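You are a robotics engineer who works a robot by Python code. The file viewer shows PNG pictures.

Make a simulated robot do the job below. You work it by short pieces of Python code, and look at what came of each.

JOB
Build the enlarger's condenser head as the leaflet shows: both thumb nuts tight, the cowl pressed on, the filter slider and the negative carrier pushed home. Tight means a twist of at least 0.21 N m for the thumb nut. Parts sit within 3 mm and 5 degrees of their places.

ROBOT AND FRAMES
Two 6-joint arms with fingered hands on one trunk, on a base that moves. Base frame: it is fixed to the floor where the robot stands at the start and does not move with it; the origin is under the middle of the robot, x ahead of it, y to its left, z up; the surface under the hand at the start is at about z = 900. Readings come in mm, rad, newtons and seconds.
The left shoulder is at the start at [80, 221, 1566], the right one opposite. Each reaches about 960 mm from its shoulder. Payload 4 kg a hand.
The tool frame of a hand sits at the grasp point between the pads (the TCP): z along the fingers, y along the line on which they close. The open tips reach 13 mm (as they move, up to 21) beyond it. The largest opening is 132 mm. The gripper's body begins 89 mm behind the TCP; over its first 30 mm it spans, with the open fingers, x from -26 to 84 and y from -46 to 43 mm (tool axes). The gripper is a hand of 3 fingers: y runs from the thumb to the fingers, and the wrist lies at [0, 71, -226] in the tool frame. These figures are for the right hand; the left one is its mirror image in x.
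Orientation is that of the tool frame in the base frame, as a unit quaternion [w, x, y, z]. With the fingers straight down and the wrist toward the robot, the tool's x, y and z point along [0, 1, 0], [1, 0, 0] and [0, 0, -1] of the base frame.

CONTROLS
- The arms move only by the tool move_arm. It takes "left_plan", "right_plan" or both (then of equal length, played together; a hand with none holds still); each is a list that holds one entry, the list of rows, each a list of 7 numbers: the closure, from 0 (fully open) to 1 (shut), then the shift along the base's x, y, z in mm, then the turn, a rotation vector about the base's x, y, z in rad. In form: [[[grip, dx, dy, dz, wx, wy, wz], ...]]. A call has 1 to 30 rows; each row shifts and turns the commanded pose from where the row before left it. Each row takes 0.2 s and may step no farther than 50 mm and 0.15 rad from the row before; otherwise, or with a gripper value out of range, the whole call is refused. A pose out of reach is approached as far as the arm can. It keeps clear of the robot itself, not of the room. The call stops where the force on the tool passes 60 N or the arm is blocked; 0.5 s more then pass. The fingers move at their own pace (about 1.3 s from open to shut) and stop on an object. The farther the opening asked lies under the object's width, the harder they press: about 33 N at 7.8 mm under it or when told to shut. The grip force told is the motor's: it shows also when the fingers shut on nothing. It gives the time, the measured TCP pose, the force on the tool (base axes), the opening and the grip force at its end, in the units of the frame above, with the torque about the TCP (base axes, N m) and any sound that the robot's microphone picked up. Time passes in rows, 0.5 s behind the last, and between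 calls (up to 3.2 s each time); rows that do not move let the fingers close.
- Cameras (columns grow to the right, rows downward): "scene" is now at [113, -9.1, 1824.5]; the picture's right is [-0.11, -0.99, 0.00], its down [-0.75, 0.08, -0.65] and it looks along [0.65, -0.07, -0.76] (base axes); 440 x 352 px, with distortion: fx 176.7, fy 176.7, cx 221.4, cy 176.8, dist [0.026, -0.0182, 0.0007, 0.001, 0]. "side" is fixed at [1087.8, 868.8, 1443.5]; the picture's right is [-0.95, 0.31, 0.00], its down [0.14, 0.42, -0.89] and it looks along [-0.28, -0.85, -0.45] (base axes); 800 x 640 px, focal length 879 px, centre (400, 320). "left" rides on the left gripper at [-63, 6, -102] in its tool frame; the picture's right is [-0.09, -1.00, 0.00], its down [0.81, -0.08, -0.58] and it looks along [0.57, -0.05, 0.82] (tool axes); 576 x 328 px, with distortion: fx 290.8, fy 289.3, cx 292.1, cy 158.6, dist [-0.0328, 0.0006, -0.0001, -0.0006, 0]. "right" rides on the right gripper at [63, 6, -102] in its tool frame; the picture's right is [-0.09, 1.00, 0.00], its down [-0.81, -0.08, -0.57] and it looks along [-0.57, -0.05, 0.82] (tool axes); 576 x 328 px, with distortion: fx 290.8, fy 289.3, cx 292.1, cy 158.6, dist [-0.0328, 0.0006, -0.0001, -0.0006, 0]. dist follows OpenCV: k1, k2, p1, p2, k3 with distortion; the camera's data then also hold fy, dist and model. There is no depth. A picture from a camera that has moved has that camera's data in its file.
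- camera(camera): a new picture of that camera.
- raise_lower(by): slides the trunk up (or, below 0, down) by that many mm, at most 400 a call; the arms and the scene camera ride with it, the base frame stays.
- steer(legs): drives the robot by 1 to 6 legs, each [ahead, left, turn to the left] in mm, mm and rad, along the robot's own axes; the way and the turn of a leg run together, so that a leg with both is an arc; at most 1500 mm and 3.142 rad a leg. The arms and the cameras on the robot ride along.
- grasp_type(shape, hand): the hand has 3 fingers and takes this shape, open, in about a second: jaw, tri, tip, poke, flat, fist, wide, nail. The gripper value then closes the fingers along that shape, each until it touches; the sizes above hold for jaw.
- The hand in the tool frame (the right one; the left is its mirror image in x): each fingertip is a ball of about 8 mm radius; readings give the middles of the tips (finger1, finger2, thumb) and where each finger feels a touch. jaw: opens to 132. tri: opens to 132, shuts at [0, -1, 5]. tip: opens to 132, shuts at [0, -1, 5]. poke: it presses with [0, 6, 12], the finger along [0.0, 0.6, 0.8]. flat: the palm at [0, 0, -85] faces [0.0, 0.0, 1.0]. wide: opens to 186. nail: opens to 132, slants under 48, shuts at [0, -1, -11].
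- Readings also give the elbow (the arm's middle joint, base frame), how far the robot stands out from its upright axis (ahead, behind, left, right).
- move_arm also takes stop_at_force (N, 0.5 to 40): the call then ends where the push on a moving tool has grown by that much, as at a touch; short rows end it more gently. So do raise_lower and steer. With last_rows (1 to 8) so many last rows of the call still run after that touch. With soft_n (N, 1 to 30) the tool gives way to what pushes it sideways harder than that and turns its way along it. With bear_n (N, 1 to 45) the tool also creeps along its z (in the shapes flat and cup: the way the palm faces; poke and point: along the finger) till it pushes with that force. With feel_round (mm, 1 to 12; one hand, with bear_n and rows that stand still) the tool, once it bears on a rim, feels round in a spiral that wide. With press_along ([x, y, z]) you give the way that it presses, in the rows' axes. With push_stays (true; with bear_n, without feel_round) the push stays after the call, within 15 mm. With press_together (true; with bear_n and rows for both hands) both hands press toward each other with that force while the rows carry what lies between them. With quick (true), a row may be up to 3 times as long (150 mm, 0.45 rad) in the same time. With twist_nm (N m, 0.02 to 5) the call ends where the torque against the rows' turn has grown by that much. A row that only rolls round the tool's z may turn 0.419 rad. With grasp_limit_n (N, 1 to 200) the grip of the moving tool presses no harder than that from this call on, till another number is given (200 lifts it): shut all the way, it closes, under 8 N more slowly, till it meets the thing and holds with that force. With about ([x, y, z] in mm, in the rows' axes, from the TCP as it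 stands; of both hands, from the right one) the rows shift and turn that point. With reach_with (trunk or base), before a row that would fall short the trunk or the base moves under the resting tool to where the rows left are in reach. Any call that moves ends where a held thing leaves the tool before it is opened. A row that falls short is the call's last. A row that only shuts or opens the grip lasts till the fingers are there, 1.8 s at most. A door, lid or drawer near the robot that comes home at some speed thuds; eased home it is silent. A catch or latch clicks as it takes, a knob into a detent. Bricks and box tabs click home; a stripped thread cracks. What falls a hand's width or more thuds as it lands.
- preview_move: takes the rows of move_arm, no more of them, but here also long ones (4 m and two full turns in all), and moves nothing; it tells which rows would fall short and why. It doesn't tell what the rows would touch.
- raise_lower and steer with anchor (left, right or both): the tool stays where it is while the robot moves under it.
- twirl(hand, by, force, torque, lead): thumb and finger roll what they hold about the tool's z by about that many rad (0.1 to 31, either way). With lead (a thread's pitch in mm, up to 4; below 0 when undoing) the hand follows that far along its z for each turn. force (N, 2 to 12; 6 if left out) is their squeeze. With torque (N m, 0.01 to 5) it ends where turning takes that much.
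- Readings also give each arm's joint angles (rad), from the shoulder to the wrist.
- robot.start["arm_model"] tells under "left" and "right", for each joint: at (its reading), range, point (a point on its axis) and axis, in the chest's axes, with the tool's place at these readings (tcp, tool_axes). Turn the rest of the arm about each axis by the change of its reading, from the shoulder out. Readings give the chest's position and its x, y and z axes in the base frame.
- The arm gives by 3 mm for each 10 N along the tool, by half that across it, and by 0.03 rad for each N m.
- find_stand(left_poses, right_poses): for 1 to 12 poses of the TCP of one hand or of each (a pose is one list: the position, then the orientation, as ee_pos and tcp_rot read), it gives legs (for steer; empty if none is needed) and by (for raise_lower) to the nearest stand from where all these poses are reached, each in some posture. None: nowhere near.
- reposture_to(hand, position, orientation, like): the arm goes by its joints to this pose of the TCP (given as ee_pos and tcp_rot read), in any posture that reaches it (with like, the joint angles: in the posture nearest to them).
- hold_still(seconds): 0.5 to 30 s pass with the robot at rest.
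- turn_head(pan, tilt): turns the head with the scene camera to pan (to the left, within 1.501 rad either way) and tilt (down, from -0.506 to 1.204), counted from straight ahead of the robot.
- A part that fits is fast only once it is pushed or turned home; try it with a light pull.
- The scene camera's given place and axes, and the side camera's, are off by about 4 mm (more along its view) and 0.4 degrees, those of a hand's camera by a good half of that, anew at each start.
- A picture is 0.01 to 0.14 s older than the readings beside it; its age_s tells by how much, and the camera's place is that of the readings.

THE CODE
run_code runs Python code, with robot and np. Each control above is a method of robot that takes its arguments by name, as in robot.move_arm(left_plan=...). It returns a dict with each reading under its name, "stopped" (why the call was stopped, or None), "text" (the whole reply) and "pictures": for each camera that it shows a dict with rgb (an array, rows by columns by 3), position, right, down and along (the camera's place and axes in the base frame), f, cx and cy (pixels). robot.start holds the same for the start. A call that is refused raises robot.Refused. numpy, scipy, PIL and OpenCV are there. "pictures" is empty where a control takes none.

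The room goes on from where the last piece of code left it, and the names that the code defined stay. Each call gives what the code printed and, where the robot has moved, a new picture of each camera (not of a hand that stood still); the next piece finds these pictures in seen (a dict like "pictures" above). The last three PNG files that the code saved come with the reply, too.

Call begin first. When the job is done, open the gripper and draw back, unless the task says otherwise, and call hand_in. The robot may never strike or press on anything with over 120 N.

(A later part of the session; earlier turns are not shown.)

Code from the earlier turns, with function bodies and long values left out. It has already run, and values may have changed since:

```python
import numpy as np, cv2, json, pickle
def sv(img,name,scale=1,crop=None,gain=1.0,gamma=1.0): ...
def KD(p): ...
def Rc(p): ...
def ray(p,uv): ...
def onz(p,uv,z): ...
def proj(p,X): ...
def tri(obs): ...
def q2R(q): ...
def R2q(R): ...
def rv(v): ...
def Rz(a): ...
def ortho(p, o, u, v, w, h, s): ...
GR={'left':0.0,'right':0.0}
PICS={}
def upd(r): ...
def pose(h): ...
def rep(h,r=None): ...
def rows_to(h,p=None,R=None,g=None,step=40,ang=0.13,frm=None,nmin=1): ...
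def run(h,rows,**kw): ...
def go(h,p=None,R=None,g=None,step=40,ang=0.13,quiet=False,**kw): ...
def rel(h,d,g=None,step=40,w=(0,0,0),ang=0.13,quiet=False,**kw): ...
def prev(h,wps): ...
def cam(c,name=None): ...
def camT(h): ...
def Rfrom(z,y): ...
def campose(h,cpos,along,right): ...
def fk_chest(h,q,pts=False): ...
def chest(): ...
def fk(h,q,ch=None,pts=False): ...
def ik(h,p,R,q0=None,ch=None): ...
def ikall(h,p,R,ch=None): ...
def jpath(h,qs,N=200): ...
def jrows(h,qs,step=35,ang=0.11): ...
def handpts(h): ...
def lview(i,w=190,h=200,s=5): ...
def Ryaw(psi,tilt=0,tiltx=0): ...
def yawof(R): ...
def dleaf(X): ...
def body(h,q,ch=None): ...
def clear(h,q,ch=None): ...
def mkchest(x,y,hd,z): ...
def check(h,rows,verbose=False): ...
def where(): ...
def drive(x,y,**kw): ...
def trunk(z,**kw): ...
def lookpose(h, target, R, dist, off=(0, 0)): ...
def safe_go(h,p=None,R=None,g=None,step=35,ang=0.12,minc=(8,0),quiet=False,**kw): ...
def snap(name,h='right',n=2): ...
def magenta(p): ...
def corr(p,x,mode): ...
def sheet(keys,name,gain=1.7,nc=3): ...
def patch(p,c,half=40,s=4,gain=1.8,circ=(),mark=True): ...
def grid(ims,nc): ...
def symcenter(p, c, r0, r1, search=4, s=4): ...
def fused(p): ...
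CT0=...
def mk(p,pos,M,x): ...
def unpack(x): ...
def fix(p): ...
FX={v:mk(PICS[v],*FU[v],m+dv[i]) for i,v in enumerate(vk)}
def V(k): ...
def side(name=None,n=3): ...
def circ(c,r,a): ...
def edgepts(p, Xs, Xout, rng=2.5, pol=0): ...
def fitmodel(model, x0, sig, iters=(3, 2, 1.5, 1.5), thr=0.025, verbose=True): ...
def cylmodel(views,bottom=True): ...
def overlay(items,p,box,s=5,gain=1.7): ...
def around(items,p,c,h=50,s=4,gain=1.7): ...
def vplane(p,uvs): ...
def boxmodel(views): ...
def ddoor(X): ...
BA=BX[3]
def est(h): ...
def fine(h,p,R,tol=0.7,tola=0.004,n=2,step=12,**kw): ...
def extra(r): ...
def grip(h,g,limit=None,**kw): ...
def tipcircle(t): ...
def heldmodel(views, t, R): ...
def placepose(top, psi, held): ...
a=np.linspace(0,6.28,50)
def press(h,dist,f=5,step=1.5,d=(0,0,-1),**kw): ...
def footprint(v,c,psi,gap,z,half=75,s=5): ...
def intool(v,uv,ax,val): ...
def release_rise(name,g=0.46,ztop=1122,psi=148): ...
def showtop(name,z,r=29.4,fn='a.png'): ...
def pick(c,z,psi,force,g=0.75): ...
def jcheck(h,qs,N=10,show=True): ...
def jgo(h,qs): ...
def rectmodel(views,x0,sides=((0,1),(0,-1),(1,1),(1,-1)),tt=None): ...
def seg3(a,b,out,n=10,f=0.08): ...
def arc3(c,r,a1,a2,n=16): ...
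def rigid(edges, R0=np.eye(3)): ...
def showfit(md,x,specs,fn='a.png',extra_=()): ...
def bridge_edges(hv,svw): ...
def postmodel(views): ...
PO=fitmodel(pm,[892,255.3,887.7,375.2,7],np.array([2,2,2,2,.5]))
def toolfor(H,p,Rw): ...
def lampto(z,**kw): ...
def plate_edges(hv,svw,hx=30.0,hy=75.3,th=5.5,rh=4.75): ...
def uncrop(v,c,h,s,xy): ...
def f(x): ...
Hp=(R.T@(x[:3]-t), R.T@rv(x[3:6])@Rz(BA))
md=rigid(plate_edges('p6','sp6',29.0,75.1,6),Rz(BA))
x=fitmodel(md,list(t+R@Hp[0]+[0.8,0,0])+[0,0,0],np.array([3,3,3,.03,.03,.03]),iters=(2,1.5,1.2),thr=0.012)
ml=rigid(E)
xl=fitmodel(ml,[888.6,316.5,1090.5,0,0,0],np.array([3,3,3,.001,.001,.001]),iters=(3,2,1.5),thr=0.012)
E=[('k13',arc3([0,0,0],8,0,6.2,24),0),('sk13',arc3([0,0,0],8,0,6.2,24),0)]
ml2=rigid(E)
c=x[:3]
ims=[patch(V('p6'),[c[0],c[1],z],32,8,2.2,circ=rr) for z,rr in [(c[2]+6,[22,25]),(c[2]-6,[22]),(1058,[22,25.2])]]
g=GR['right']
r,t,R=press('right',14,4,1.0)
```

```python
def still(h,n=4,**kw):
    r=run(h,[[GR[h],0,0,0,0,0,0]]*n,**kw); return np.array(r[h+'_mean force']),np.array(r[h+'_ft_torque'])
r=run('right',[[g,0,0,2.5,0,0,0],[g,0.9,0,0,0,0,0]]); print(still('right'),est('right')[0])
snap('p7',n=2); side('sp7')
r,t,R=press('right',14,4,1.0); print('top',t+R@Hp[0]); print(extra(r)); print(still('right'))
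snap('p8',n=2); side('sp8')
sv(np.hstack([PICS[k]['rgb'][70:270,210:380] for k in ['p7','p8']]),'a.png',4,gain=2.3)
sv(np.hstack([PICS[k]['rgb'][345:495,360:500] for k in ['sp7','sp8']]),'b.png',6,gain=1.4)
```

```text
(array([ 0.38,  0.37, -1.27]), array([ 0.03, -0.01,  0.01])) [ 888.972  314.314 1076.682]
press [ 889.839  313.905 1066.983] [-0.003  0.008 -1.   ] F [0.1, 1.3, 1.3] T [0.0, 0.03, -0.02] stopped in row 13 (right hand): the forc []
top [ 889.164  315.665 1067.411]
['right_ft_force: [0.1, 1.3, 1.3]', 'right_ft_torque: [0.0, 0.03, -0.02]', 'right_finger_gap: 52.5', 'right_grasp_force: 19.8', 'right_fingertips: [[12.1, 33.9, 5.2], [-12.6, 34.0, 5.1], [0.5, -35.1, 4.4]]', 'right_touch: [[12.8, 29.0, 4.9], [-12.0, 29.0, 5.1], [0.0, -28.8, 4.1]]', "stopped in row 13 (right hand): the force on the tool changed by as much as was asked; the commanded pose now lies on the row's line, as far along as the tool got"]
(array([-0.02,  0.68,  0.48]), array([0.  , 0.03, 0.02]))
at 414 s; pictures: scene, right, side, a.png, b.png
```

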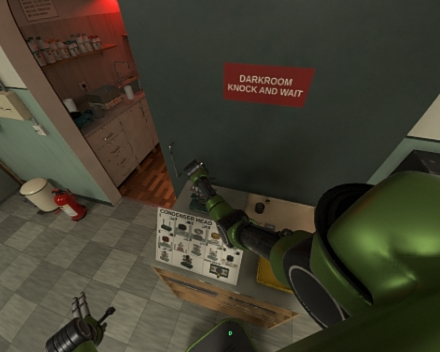

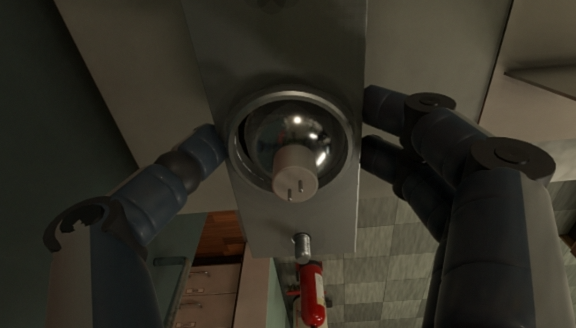

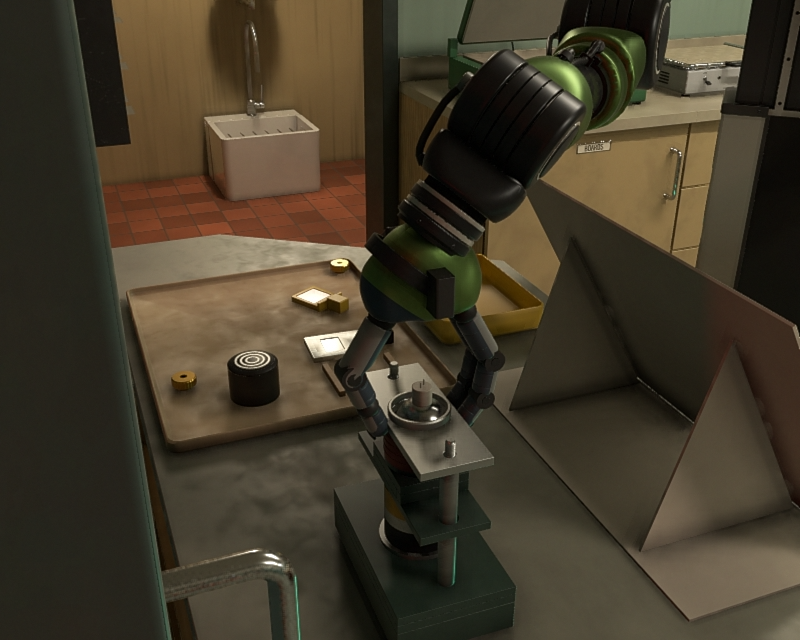

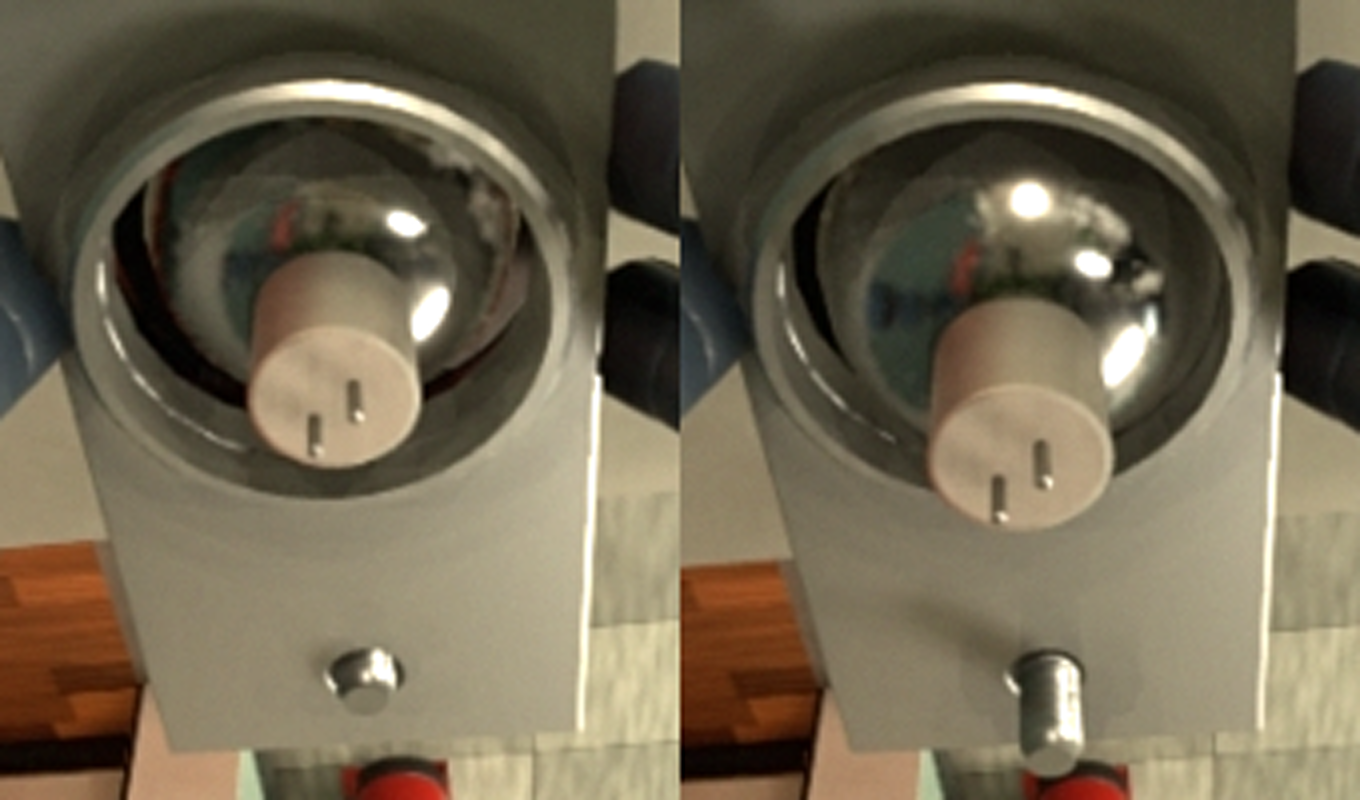

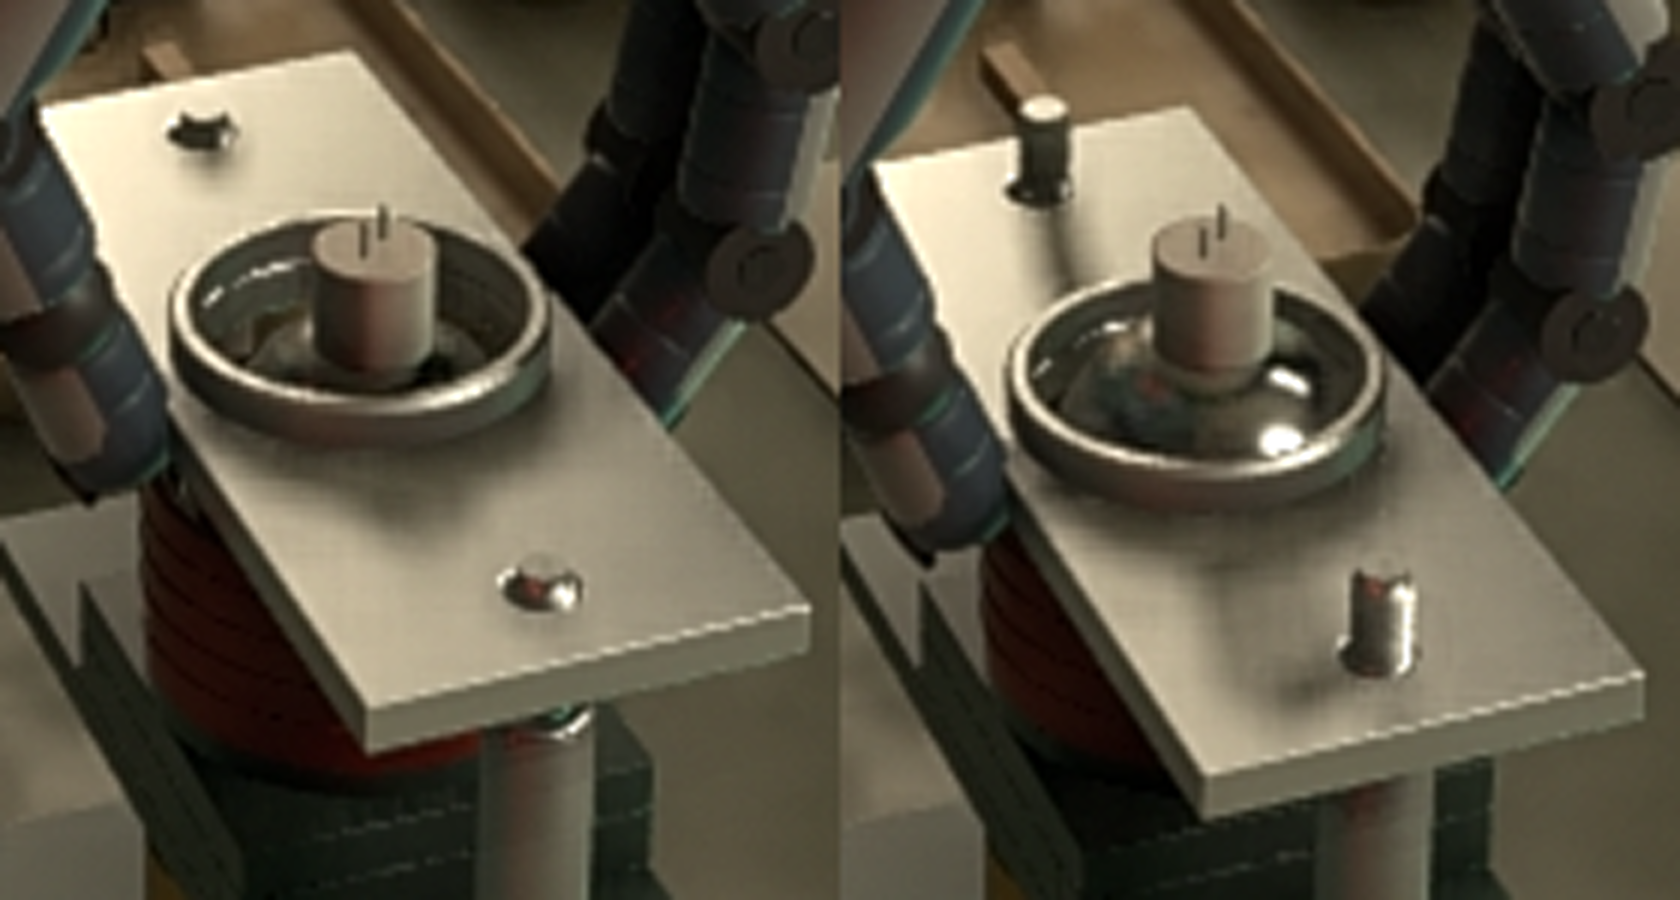

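```python
release_rise('p9',g=0.46,psi=182.15,ztop=1150)
E=plate_edges(None,'sp9',29.0,75.1,6)+[('p9',seg3([-29,75.1,0],[29,75.1,0],[0,1,0]),0),('p9',seg3([29,-60,0],[29,75,0],[1,0,0],16),0),('p9',seg3([-29,-60,0],[-29,75,0],[-1,0,0],16),0)]
md=rigid(E,Rz(BA)); xp=fitmodel(md,[889.7,315.3,1066.3,0,0,0],np.array([1,1,3,.03,.03,.03]),iters=(3,2,1.5,1.2),thr=0.012)
showfit(md,xp,[('p9',[890,325,1066],130,3,2.2),('sp9',[890,315,1055],78,5,1.6)])
sv(np.hstack([PICS[k]['rgb'][345:495,360:500] for k in ['sp8','sp9']]),'b.png',6,gain=1.4)
# stud tips
print(tri([(V('b0'),(267,159)),(V('b1'),(276,93)),(V('side0'),(394,364))]))
```

```text
['right_ft_force: [-0.4, 0.0, 0.9]', 'right_mean force: [0.08, 0.36, 0.19]', 'right_ft_torque: [0.01, 0.0, -0.03]', 'right_finger_gap: 70.8', 'right_grasp_force: 0.0', 'right_fingertips: [[11.4, 43.7, 4.5], [-11.9, 42.5, 5.2], [0.7, -45.2, 4.8]]']
right t 419.1 pos [ 892.8  312.8 1149.8] z [ 0.007  0.002 -1.   ] y [-0.999 -0.037 -0.007] F [0.0, -1.1, 0.5] T [0.02, 0.03, 0.0] gap 70.9 gf 0.0 stop None {}
[ 890.005  316.054 1066.358   -0.004    0.002   -0.001] n 95 of 110 med 0.22
(array([ 891.159,  255.399, 1077.922]), [[0.8, -0.6], [-1.4, 0.3], [0.3, -0.2]])
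at 419 s; pictures: scene, right, side, a.png, b.png
```

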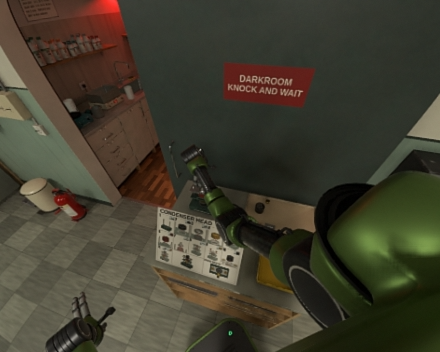

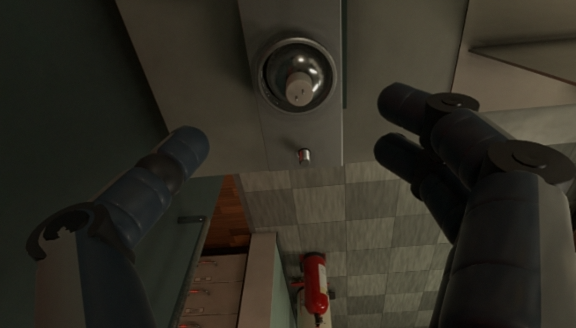

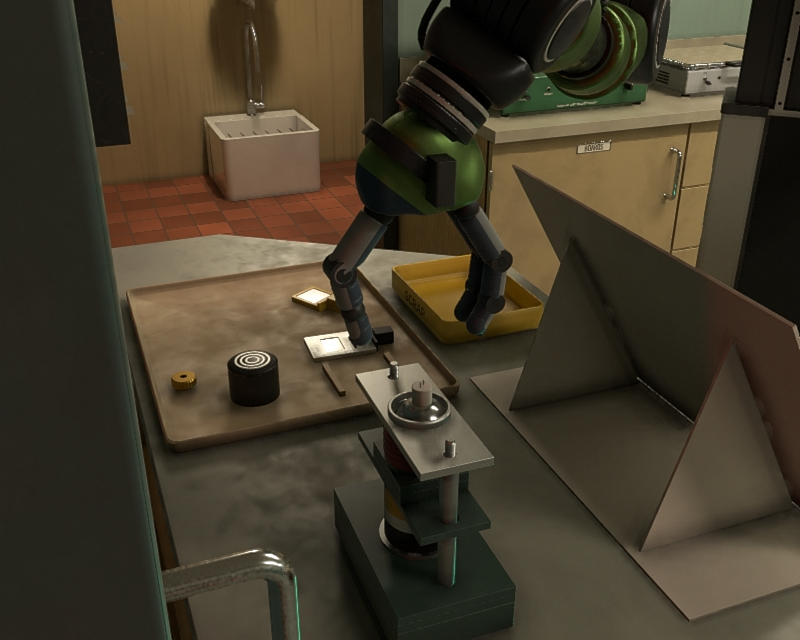

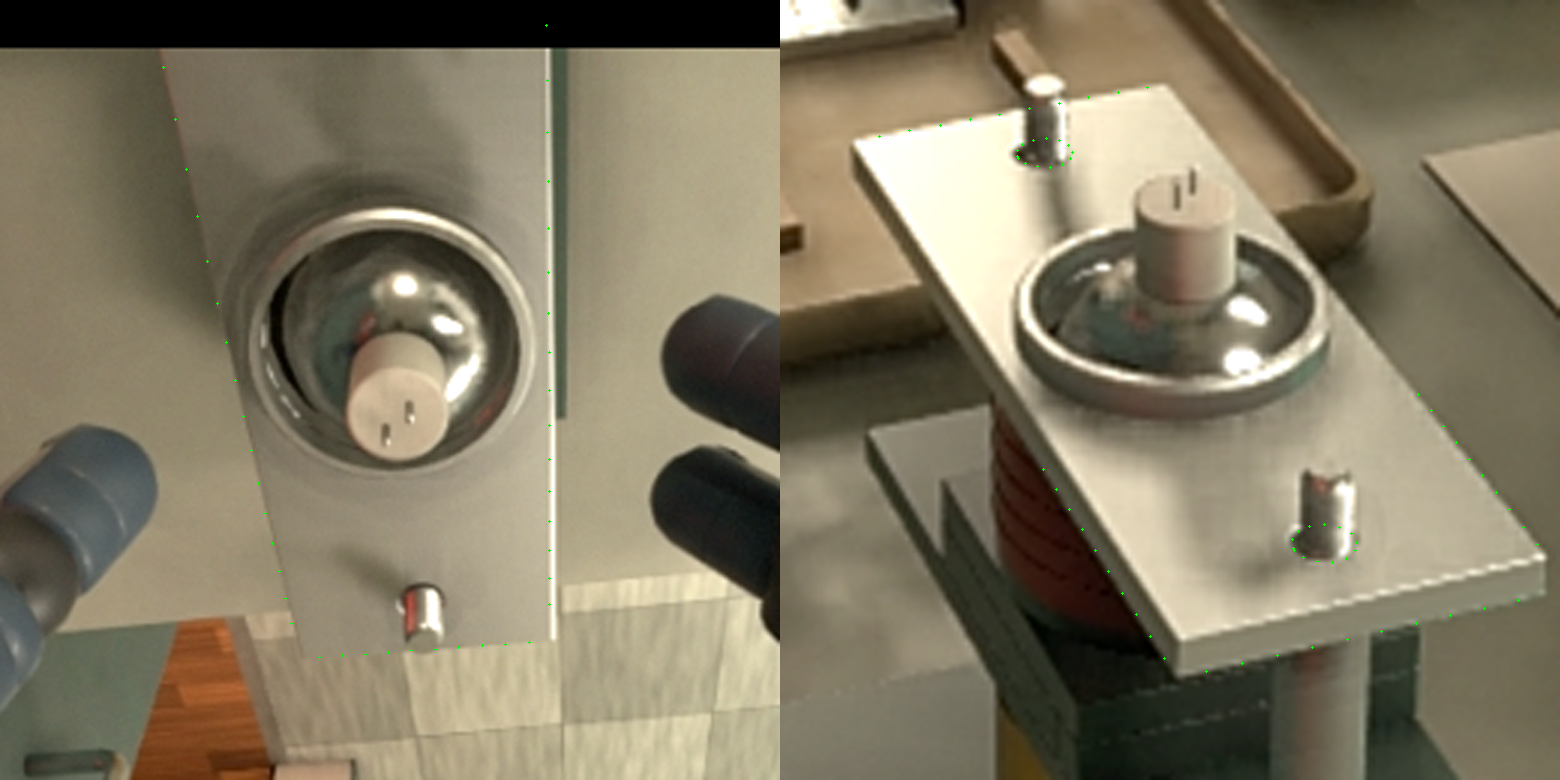

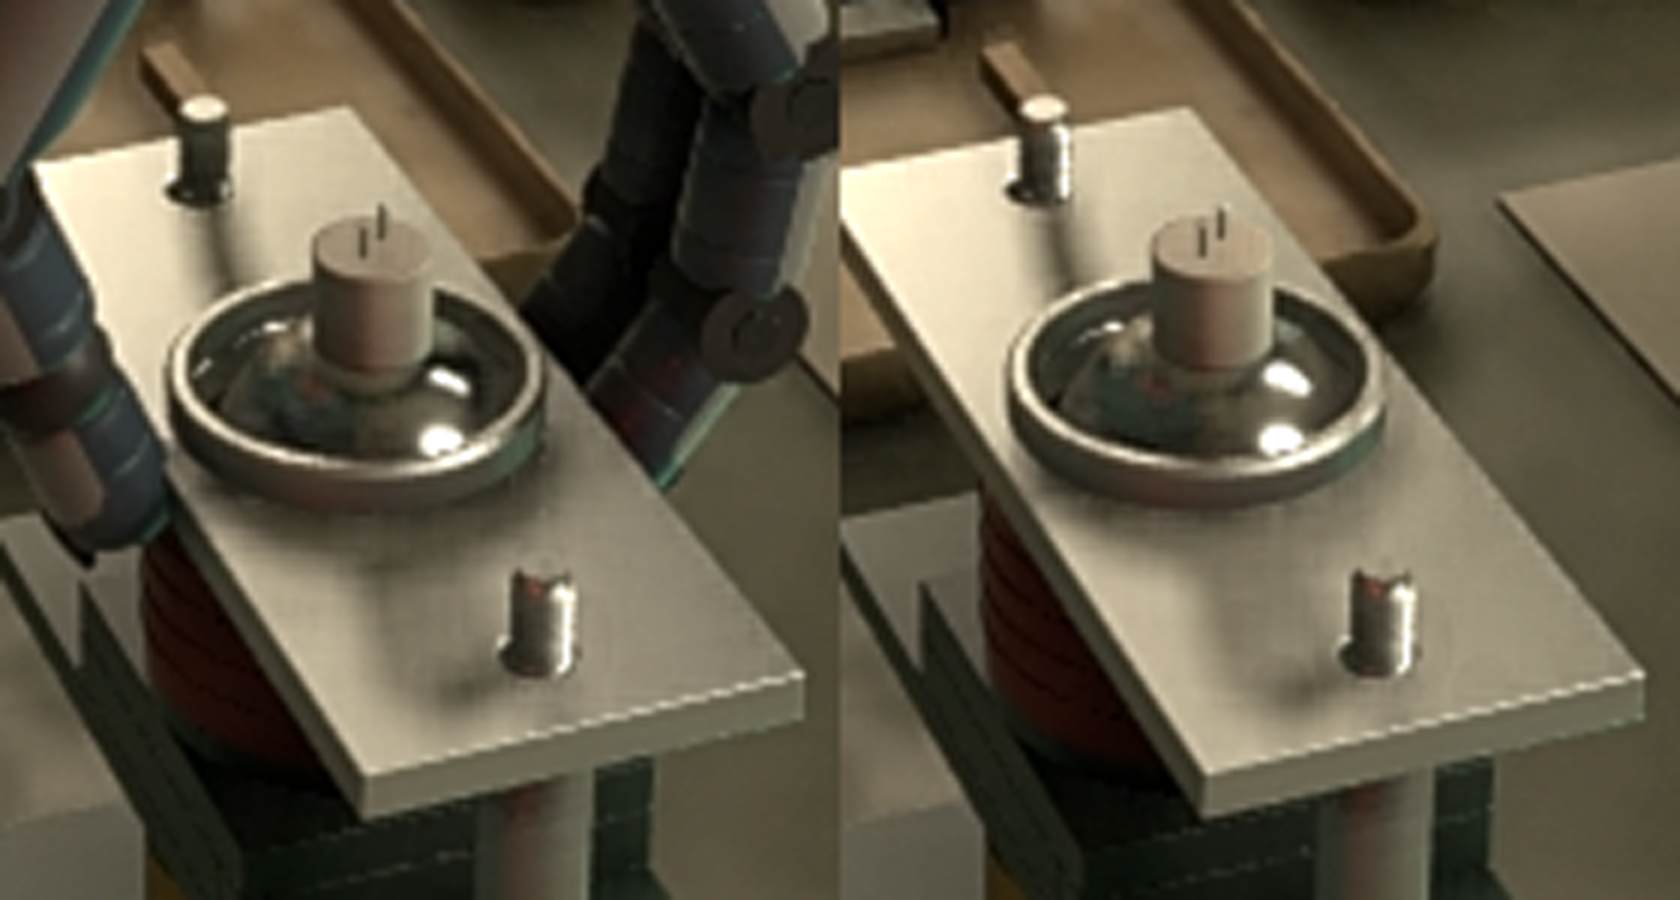

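```python
# plate pose in picture p4, then the bore's lower edge
md=rigid(plate_edges('p4','sp4',29.0,75.1,6),Rz(BA)); x4=fitmodel(md,[889.05,317.86,1118.8,0,0,0],np.array([3,3,3,.03,.03,.03]),iters=(1.5,1.2),thr=0.012)
cs=[circ(x4[:3]+[0,0,dz],22.5,np.linspace(0.3,2.8,14)) for dz in (5,0,-6,-10)]
im1=around(cs,V('p4'),x4[:3],70,8,2.2)
its=[circ([PO[2],PO[3],z],7,a[::2]) for z in (1058,)]+[circ([PO[0],PO[1],z],7,a[::2]) for z in (1058,)]+[circ([PO[i],PO[i+1],1078.3],3,a[::3]) for i in (0,2)]
im2=around(its,V('side0'),[PO[2],PO[3],1066],28,10,1.3); im3=around(its,V('b3'),[PO[0],PO[1],1066],28,10,1.5)
sv(np.hstack([im1,np.vstack([im2,im3])]),'a.png')
```

```text
[ 889.061  317.868 1118.841   -0.002   -0.006   -0.003] n 117 of 128 med 0.215
at 419 s; pictures: a.png
```

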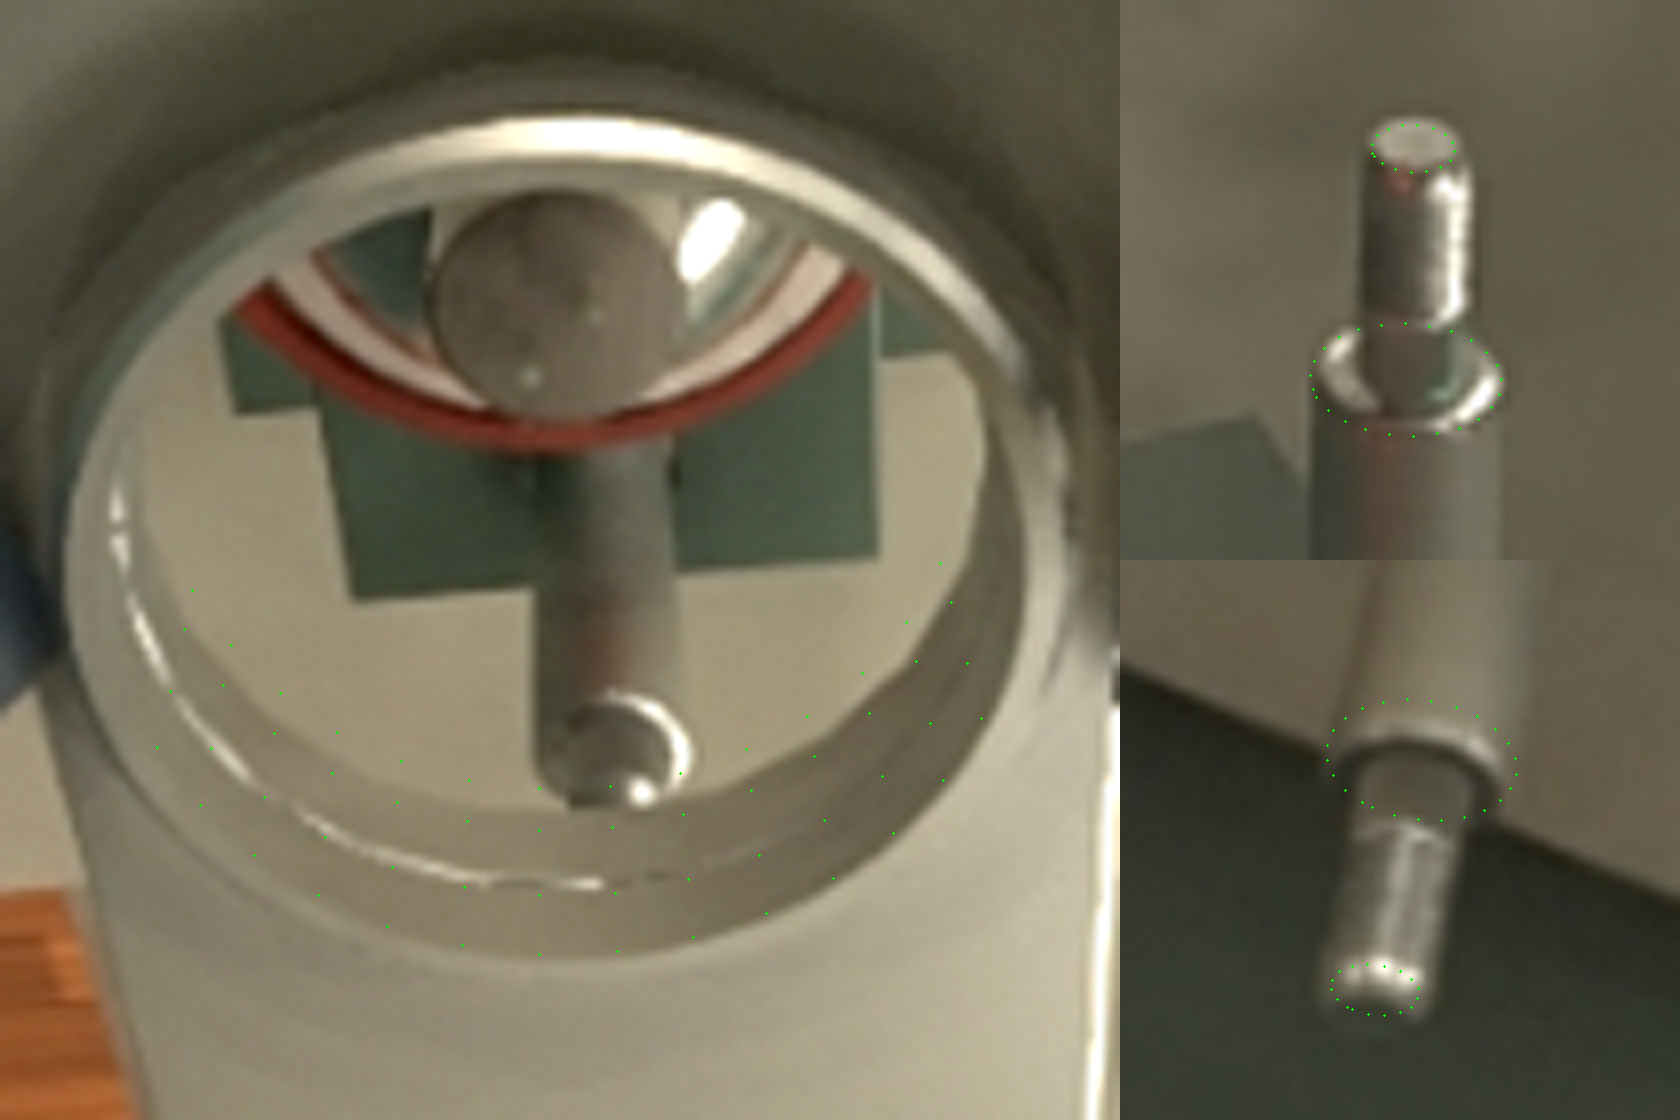

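```python
safe_go('right',[915,150,1140],Ryaw(182),g=0.3)
Rl=Ryaw(176,-36)
r=safe_go('right',[905,190,1060],Rl,minc=(12,10))
r=r and safe_go('right',[905,190,1016],Rl,minc=(12,10),step=15,stop_at_force=5)
upd(robot.hold_still(seconds=0.5)); p=snap('v0',n=5); print(V('v0')['position'])
sv(p['rgb'][::-1,::-1],'a.png',3,gain=2.6,gamma=0.8)
im=ortho(V('v0'),[945,255,1100],[-1,0,0],[0,0,-1],110,110,9); sv(im,'b.png',gain=3,gamma=0.8)
```

```text
right t 420.7 pos [ 914.8  151.3 1139.5] z [-0.001 -0.001 -1.   ] y [-0.999 -0.034  0.001] F [0.3, -0.1, -0.6] T [0.0, 0.01, -0.02] gap 92.3 gf 0.0 stop None {}
right t 423.3 pos [ 906.1  189.1 1061.8] z [ 0.039  0.586 -0.81 ] y [-0.998  0.068  0.001] F [0.7, 0.0, -0.6] T [0.02, -0.02, 0.01] gap 92.3 gf 0.0 stop None {}
NOT MOVED [2, 169, np.float64(0.59), 0] [ 0.421  0.186  0.     1.424  0.092 -0.712 -2.413]
[ 892.367   79.548 1107.497]
at 424 s; pictures: scene, right, side, a.png, b.png
```

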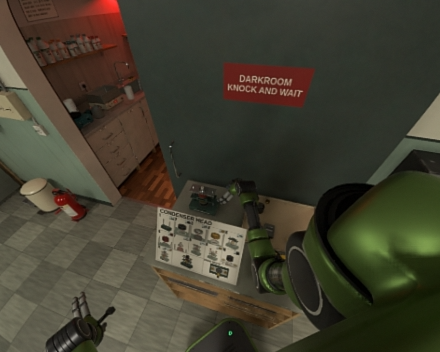

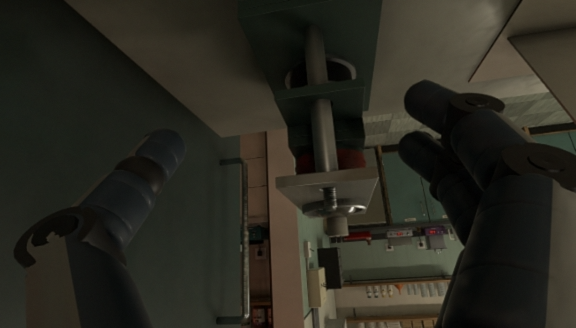

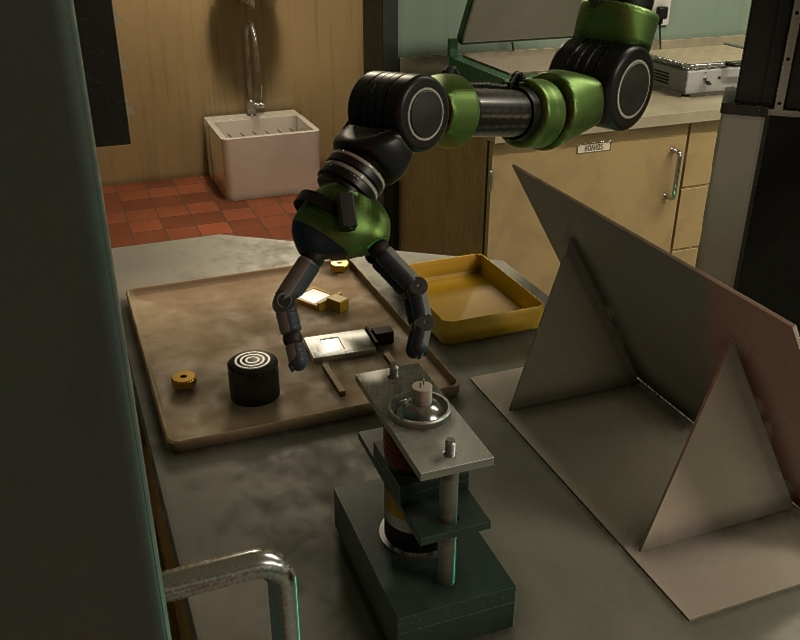

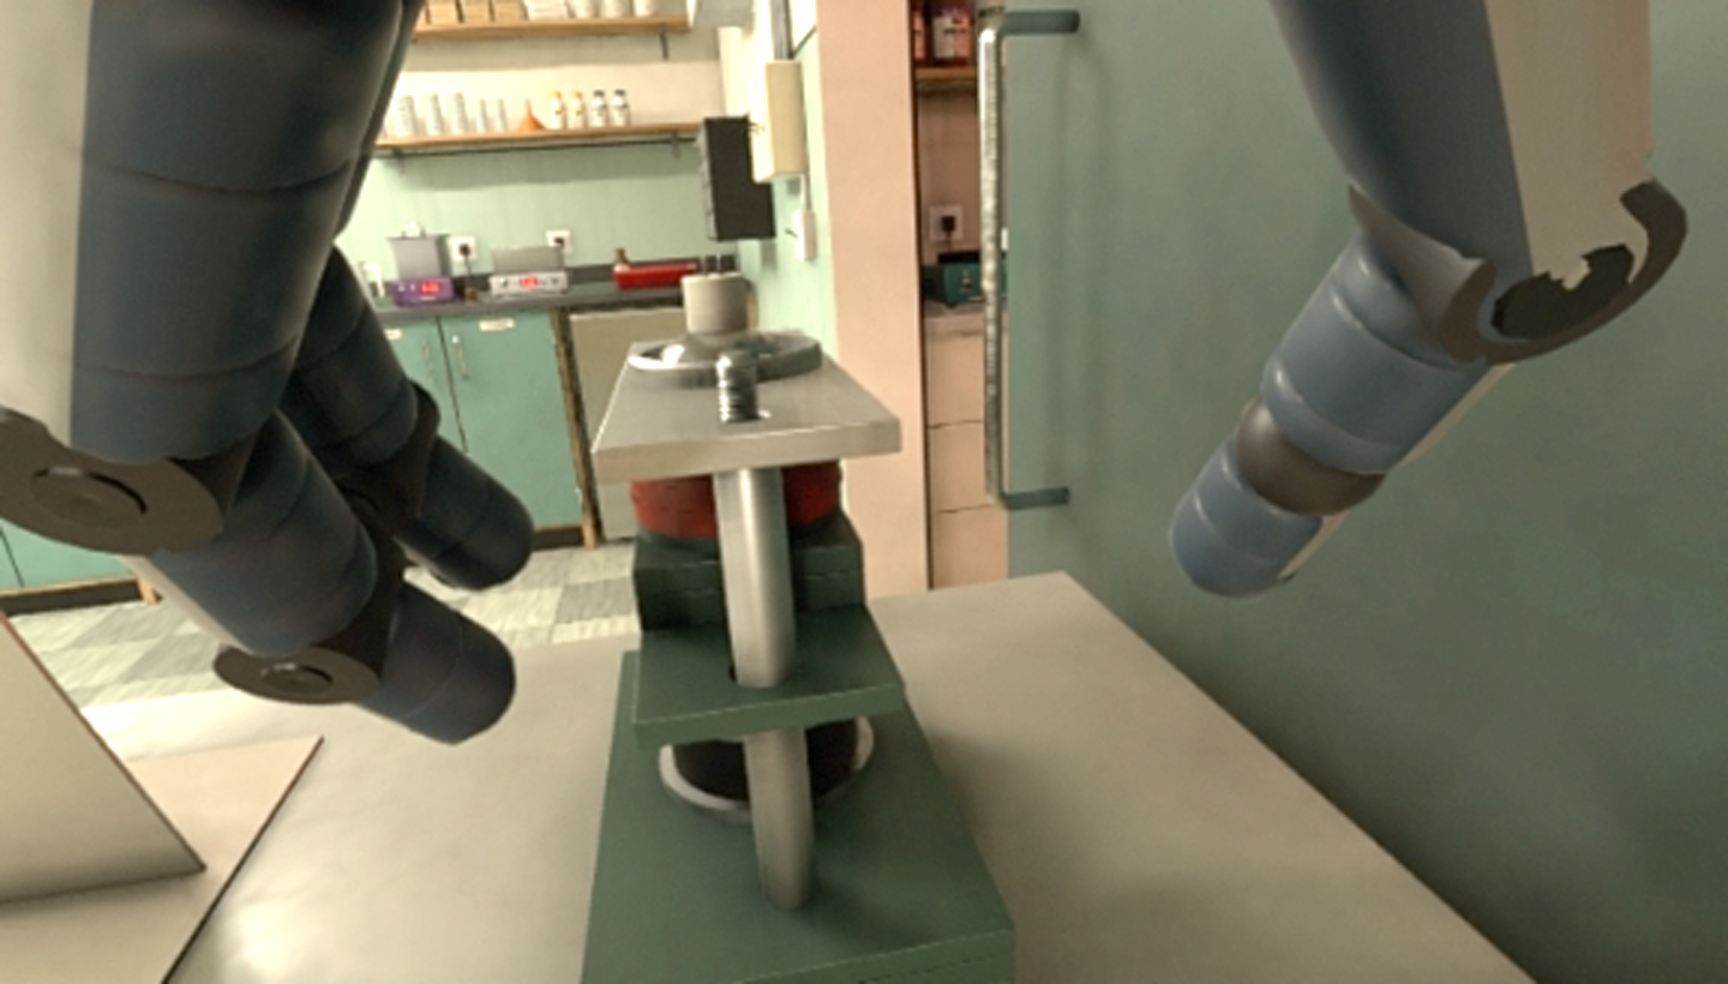

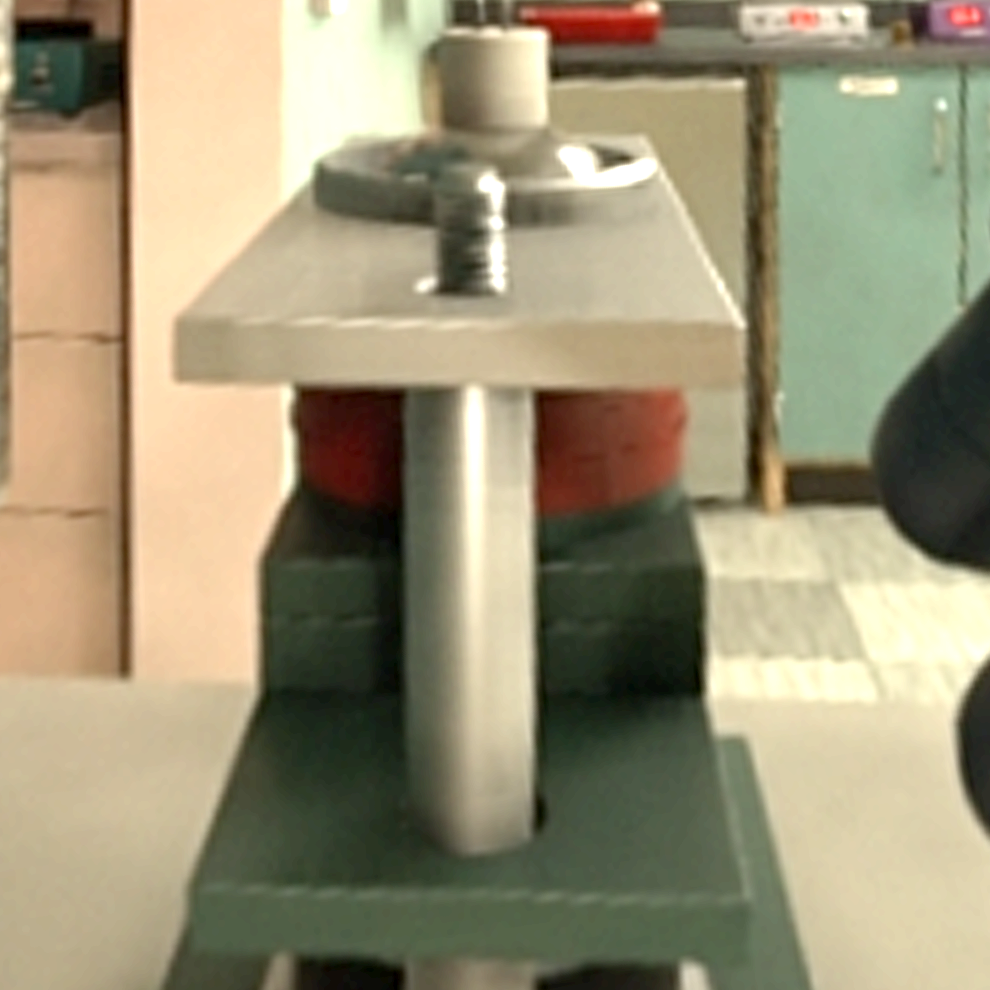

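```python
for pv,Rl in [([945,190,1016],Ryaw(176,-36)),([960,190,1016],Ryaw(190,-36)),([960,170,1025],Ryaw(195,-45))]:
    print(check('right',rows_to('right',pv,Rl)), np.array(pv)+Rl@CT0['right'][0])
pv,Rl=[960,185,1014],Ryaw(192,-36)
r=safe_go('right',[960,185,1050],Rl,minc=(12,10)); r=r and safe_go('right',pv,Rl,minc=(12,10),step=12,stop_at_force=5)
upd(robot.hold_still(seconds=0.5)); p=snap('v1',n=6); print(V('v1')['position'])
sv(p['rgb'][::-1,::-1],'a.png',3,gain=2.6,gamma=0.8)
d=np.array([892,255,0])-V('v1')['position']; d[2]=0; d/=np.linalg.norm(d); u=np.array([d[1],-d[0],0])
im=ortho(V('v1'),np.array([892,255,1095])-u*70,u,[0,0,-1],120,70,12); sv(im,'b.png',gain=3,gamma=0.8)
```

```text
([7, 130, np.float64(0.52), 0], array([ 0.458,  0.291,  0.   ,  1.28 ,  0.142, -0.678, -2.478])) [ 931.055   79.364 1061.785]
([19, 98, np.float64(0.04), 0], array([ 0.523,  0.414,  0.   ,  1.098,  0.509, -0.722, -2.964])) [ 973.234   79.276 1061.785]
([20, 100, np.float64(0.0), np.float64(24.2)], array([ 0.586,  0.393,  0.   ,  1.14 ,  0.645, -0.797, -3.002])) [ 984.333   55.257 1052.804]
right t 424.9 pos [ 959.4  183.4 1047.9] z [-0.123  0.575 -0.809] y [-0.977 -0.212 -0.002] F [-0.5, 1.1, -0.3] T [0.01, -0.03, -0.03] gap 92.3 gf 0.0 stop None {}
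NOT MOVED [35, 97, np.float64(0.0), np.float64(3.1)] [ 0.532  0.417  0.     1.093  0.529 -0.741 -3.002]
[ 976.332   75.089 1094.202]
at 425 s; pictures: scene, right, side, a.png, b.png
```

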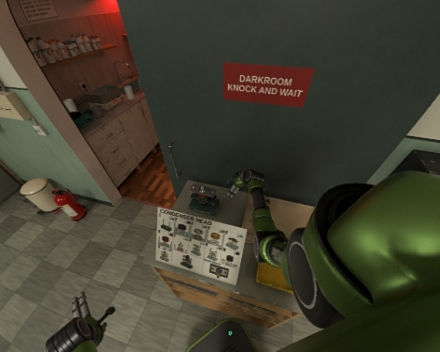

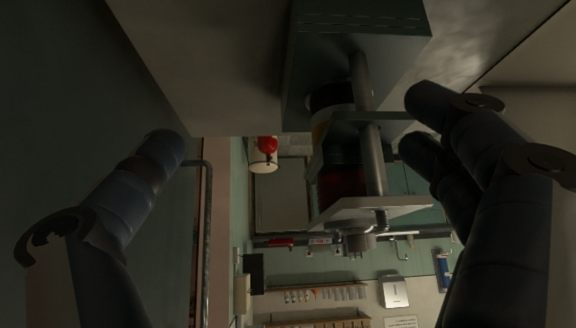

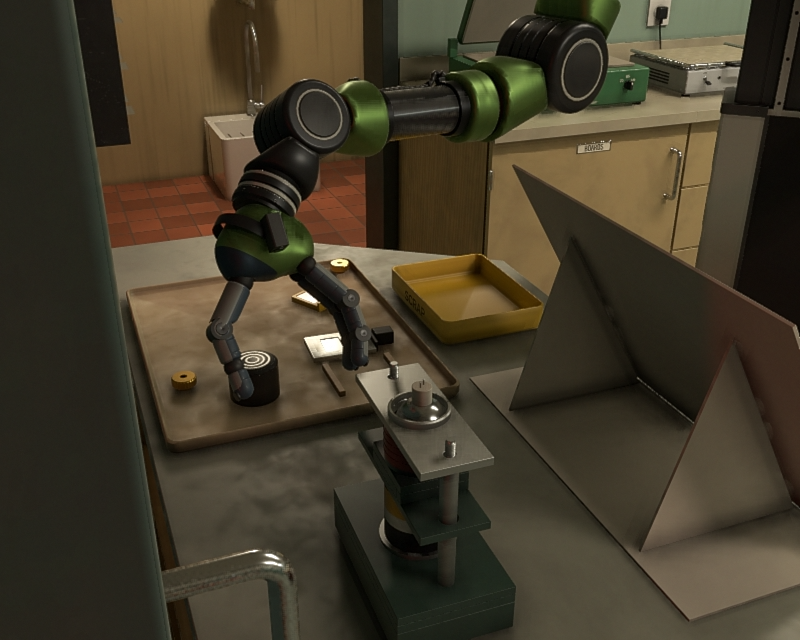

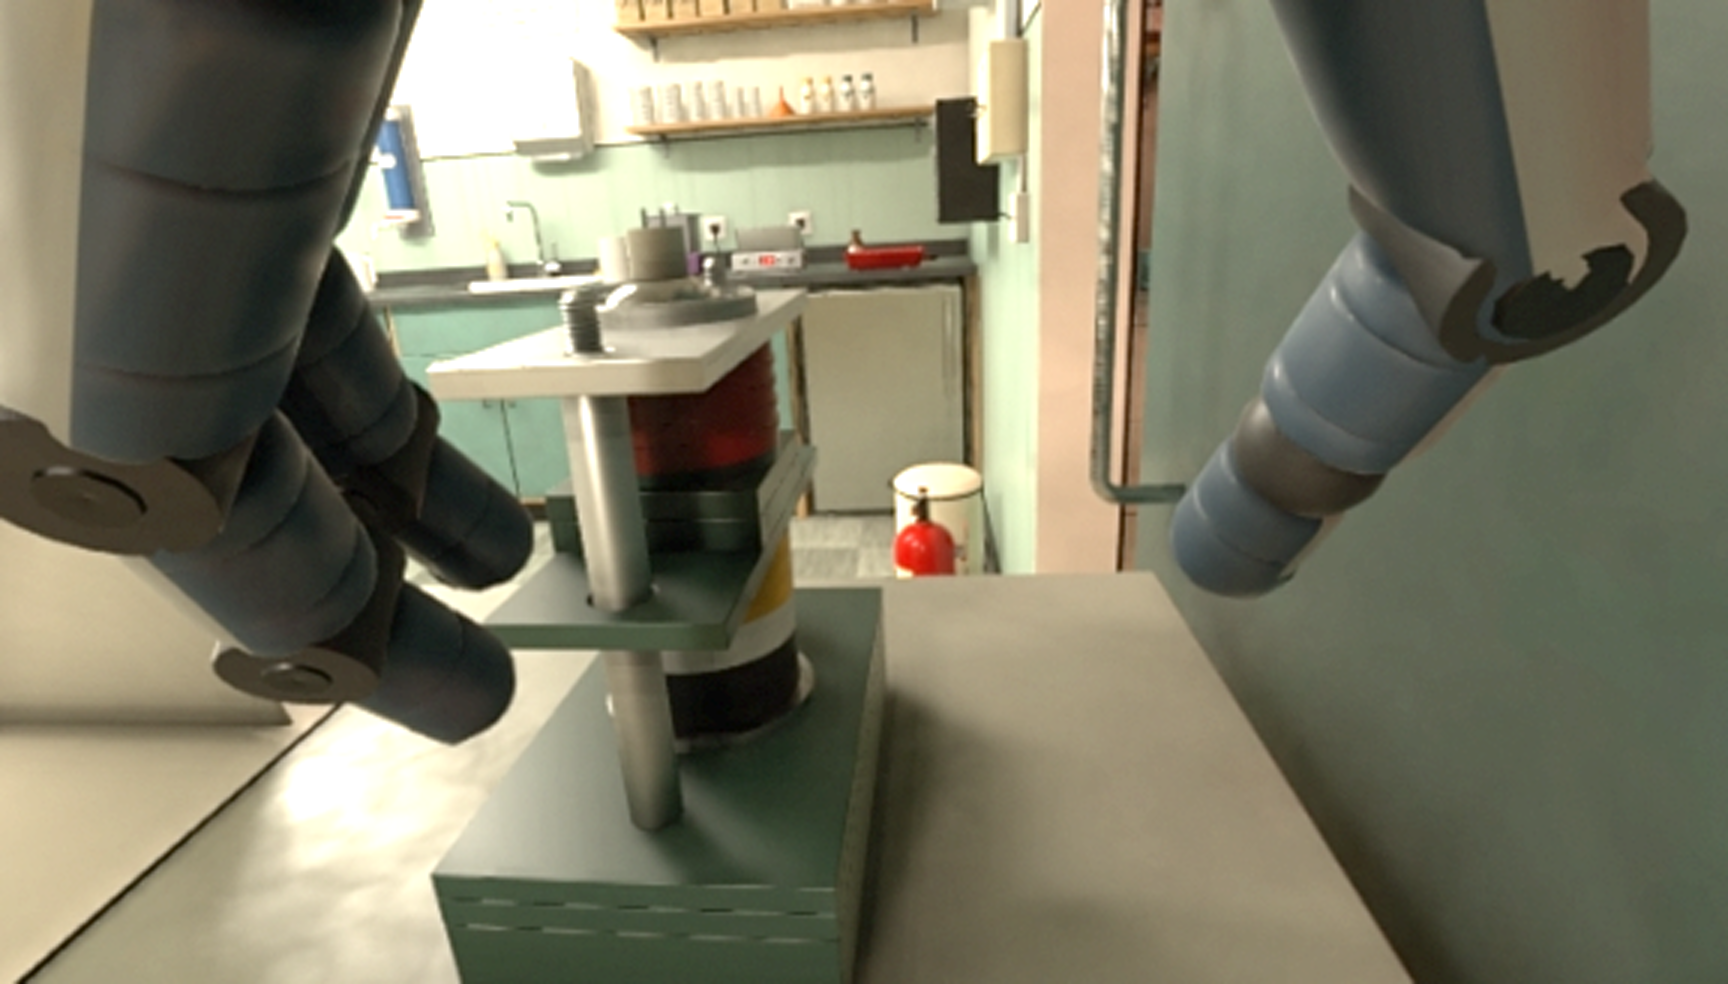

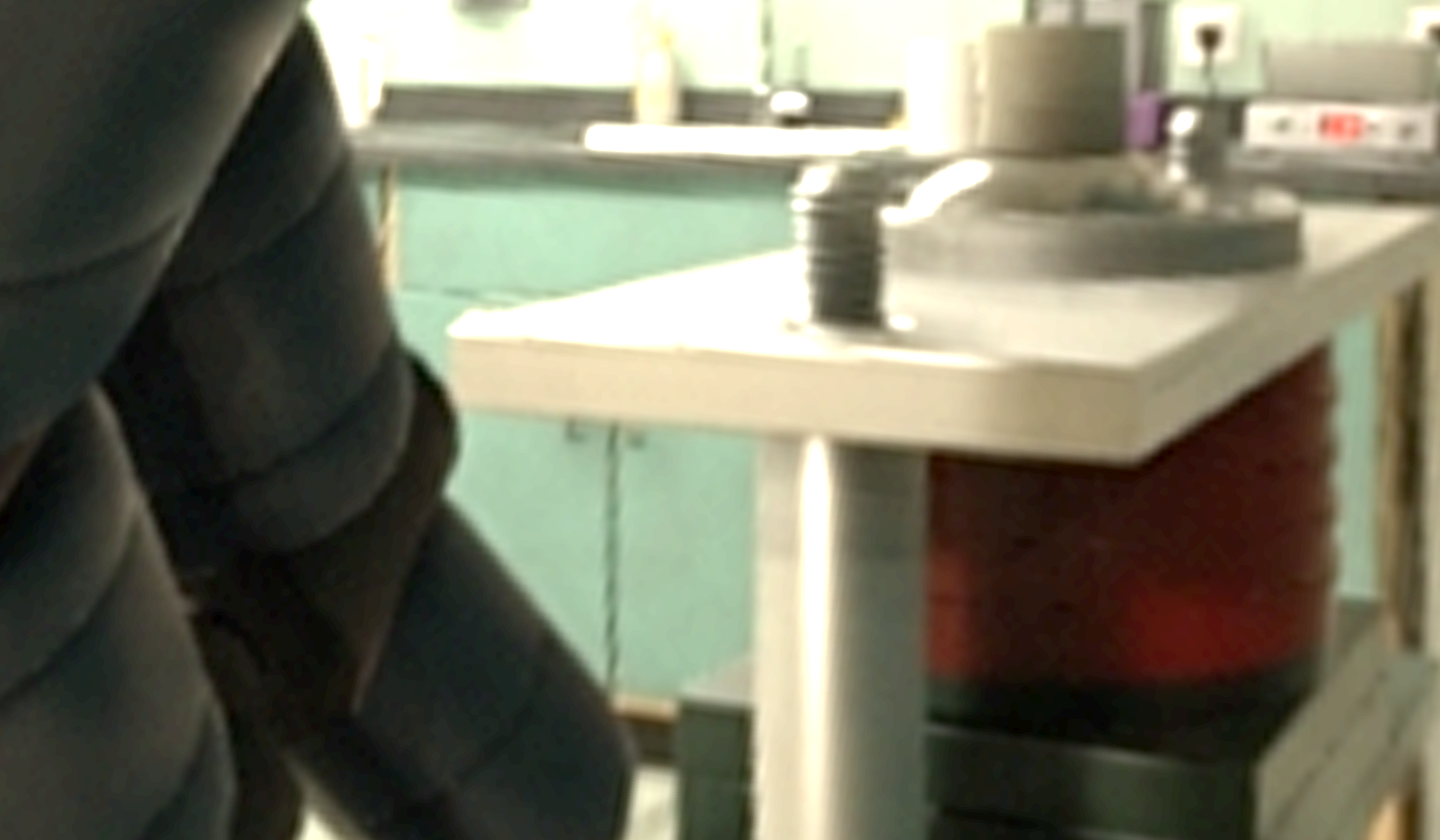

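```python
r=safe_go('right',[965,185,1012],Ryaw(187,-34),minc=(12,10),step=10,stop_at_force=5)
upd(robot.hold_still(seconds=0.5)); p=snap('v1',n=6); FX.pop('v1',None); print(V('v1')['position'])
d=np.array([892,255,0])-V('v1')['position']; d[2]=0; d/=np.linalg.norm(d); u=np.array([d[1],-d[0],0])
im=ortho(V('v1'),np.array([892,255,1095])-u*45,u,[0,0,-1],110,70,12); sv(im,'b.png',gain=2.5,gamma=0.8)
```

```text
right t 427.5 pos [ 963.1  185.4 1011.9] z [-0.068  0.555 -0.829] y [-0.993 -0.121 -0.   ] F [0.0, -0.1, -0.3] T [-0.01, 0.01, -0.01] gap 92.3 gf 0.1 stop None {}
[ 970.406   76.586 1061.251]
at 428 s; pictures: scene, right, side, b.png
```

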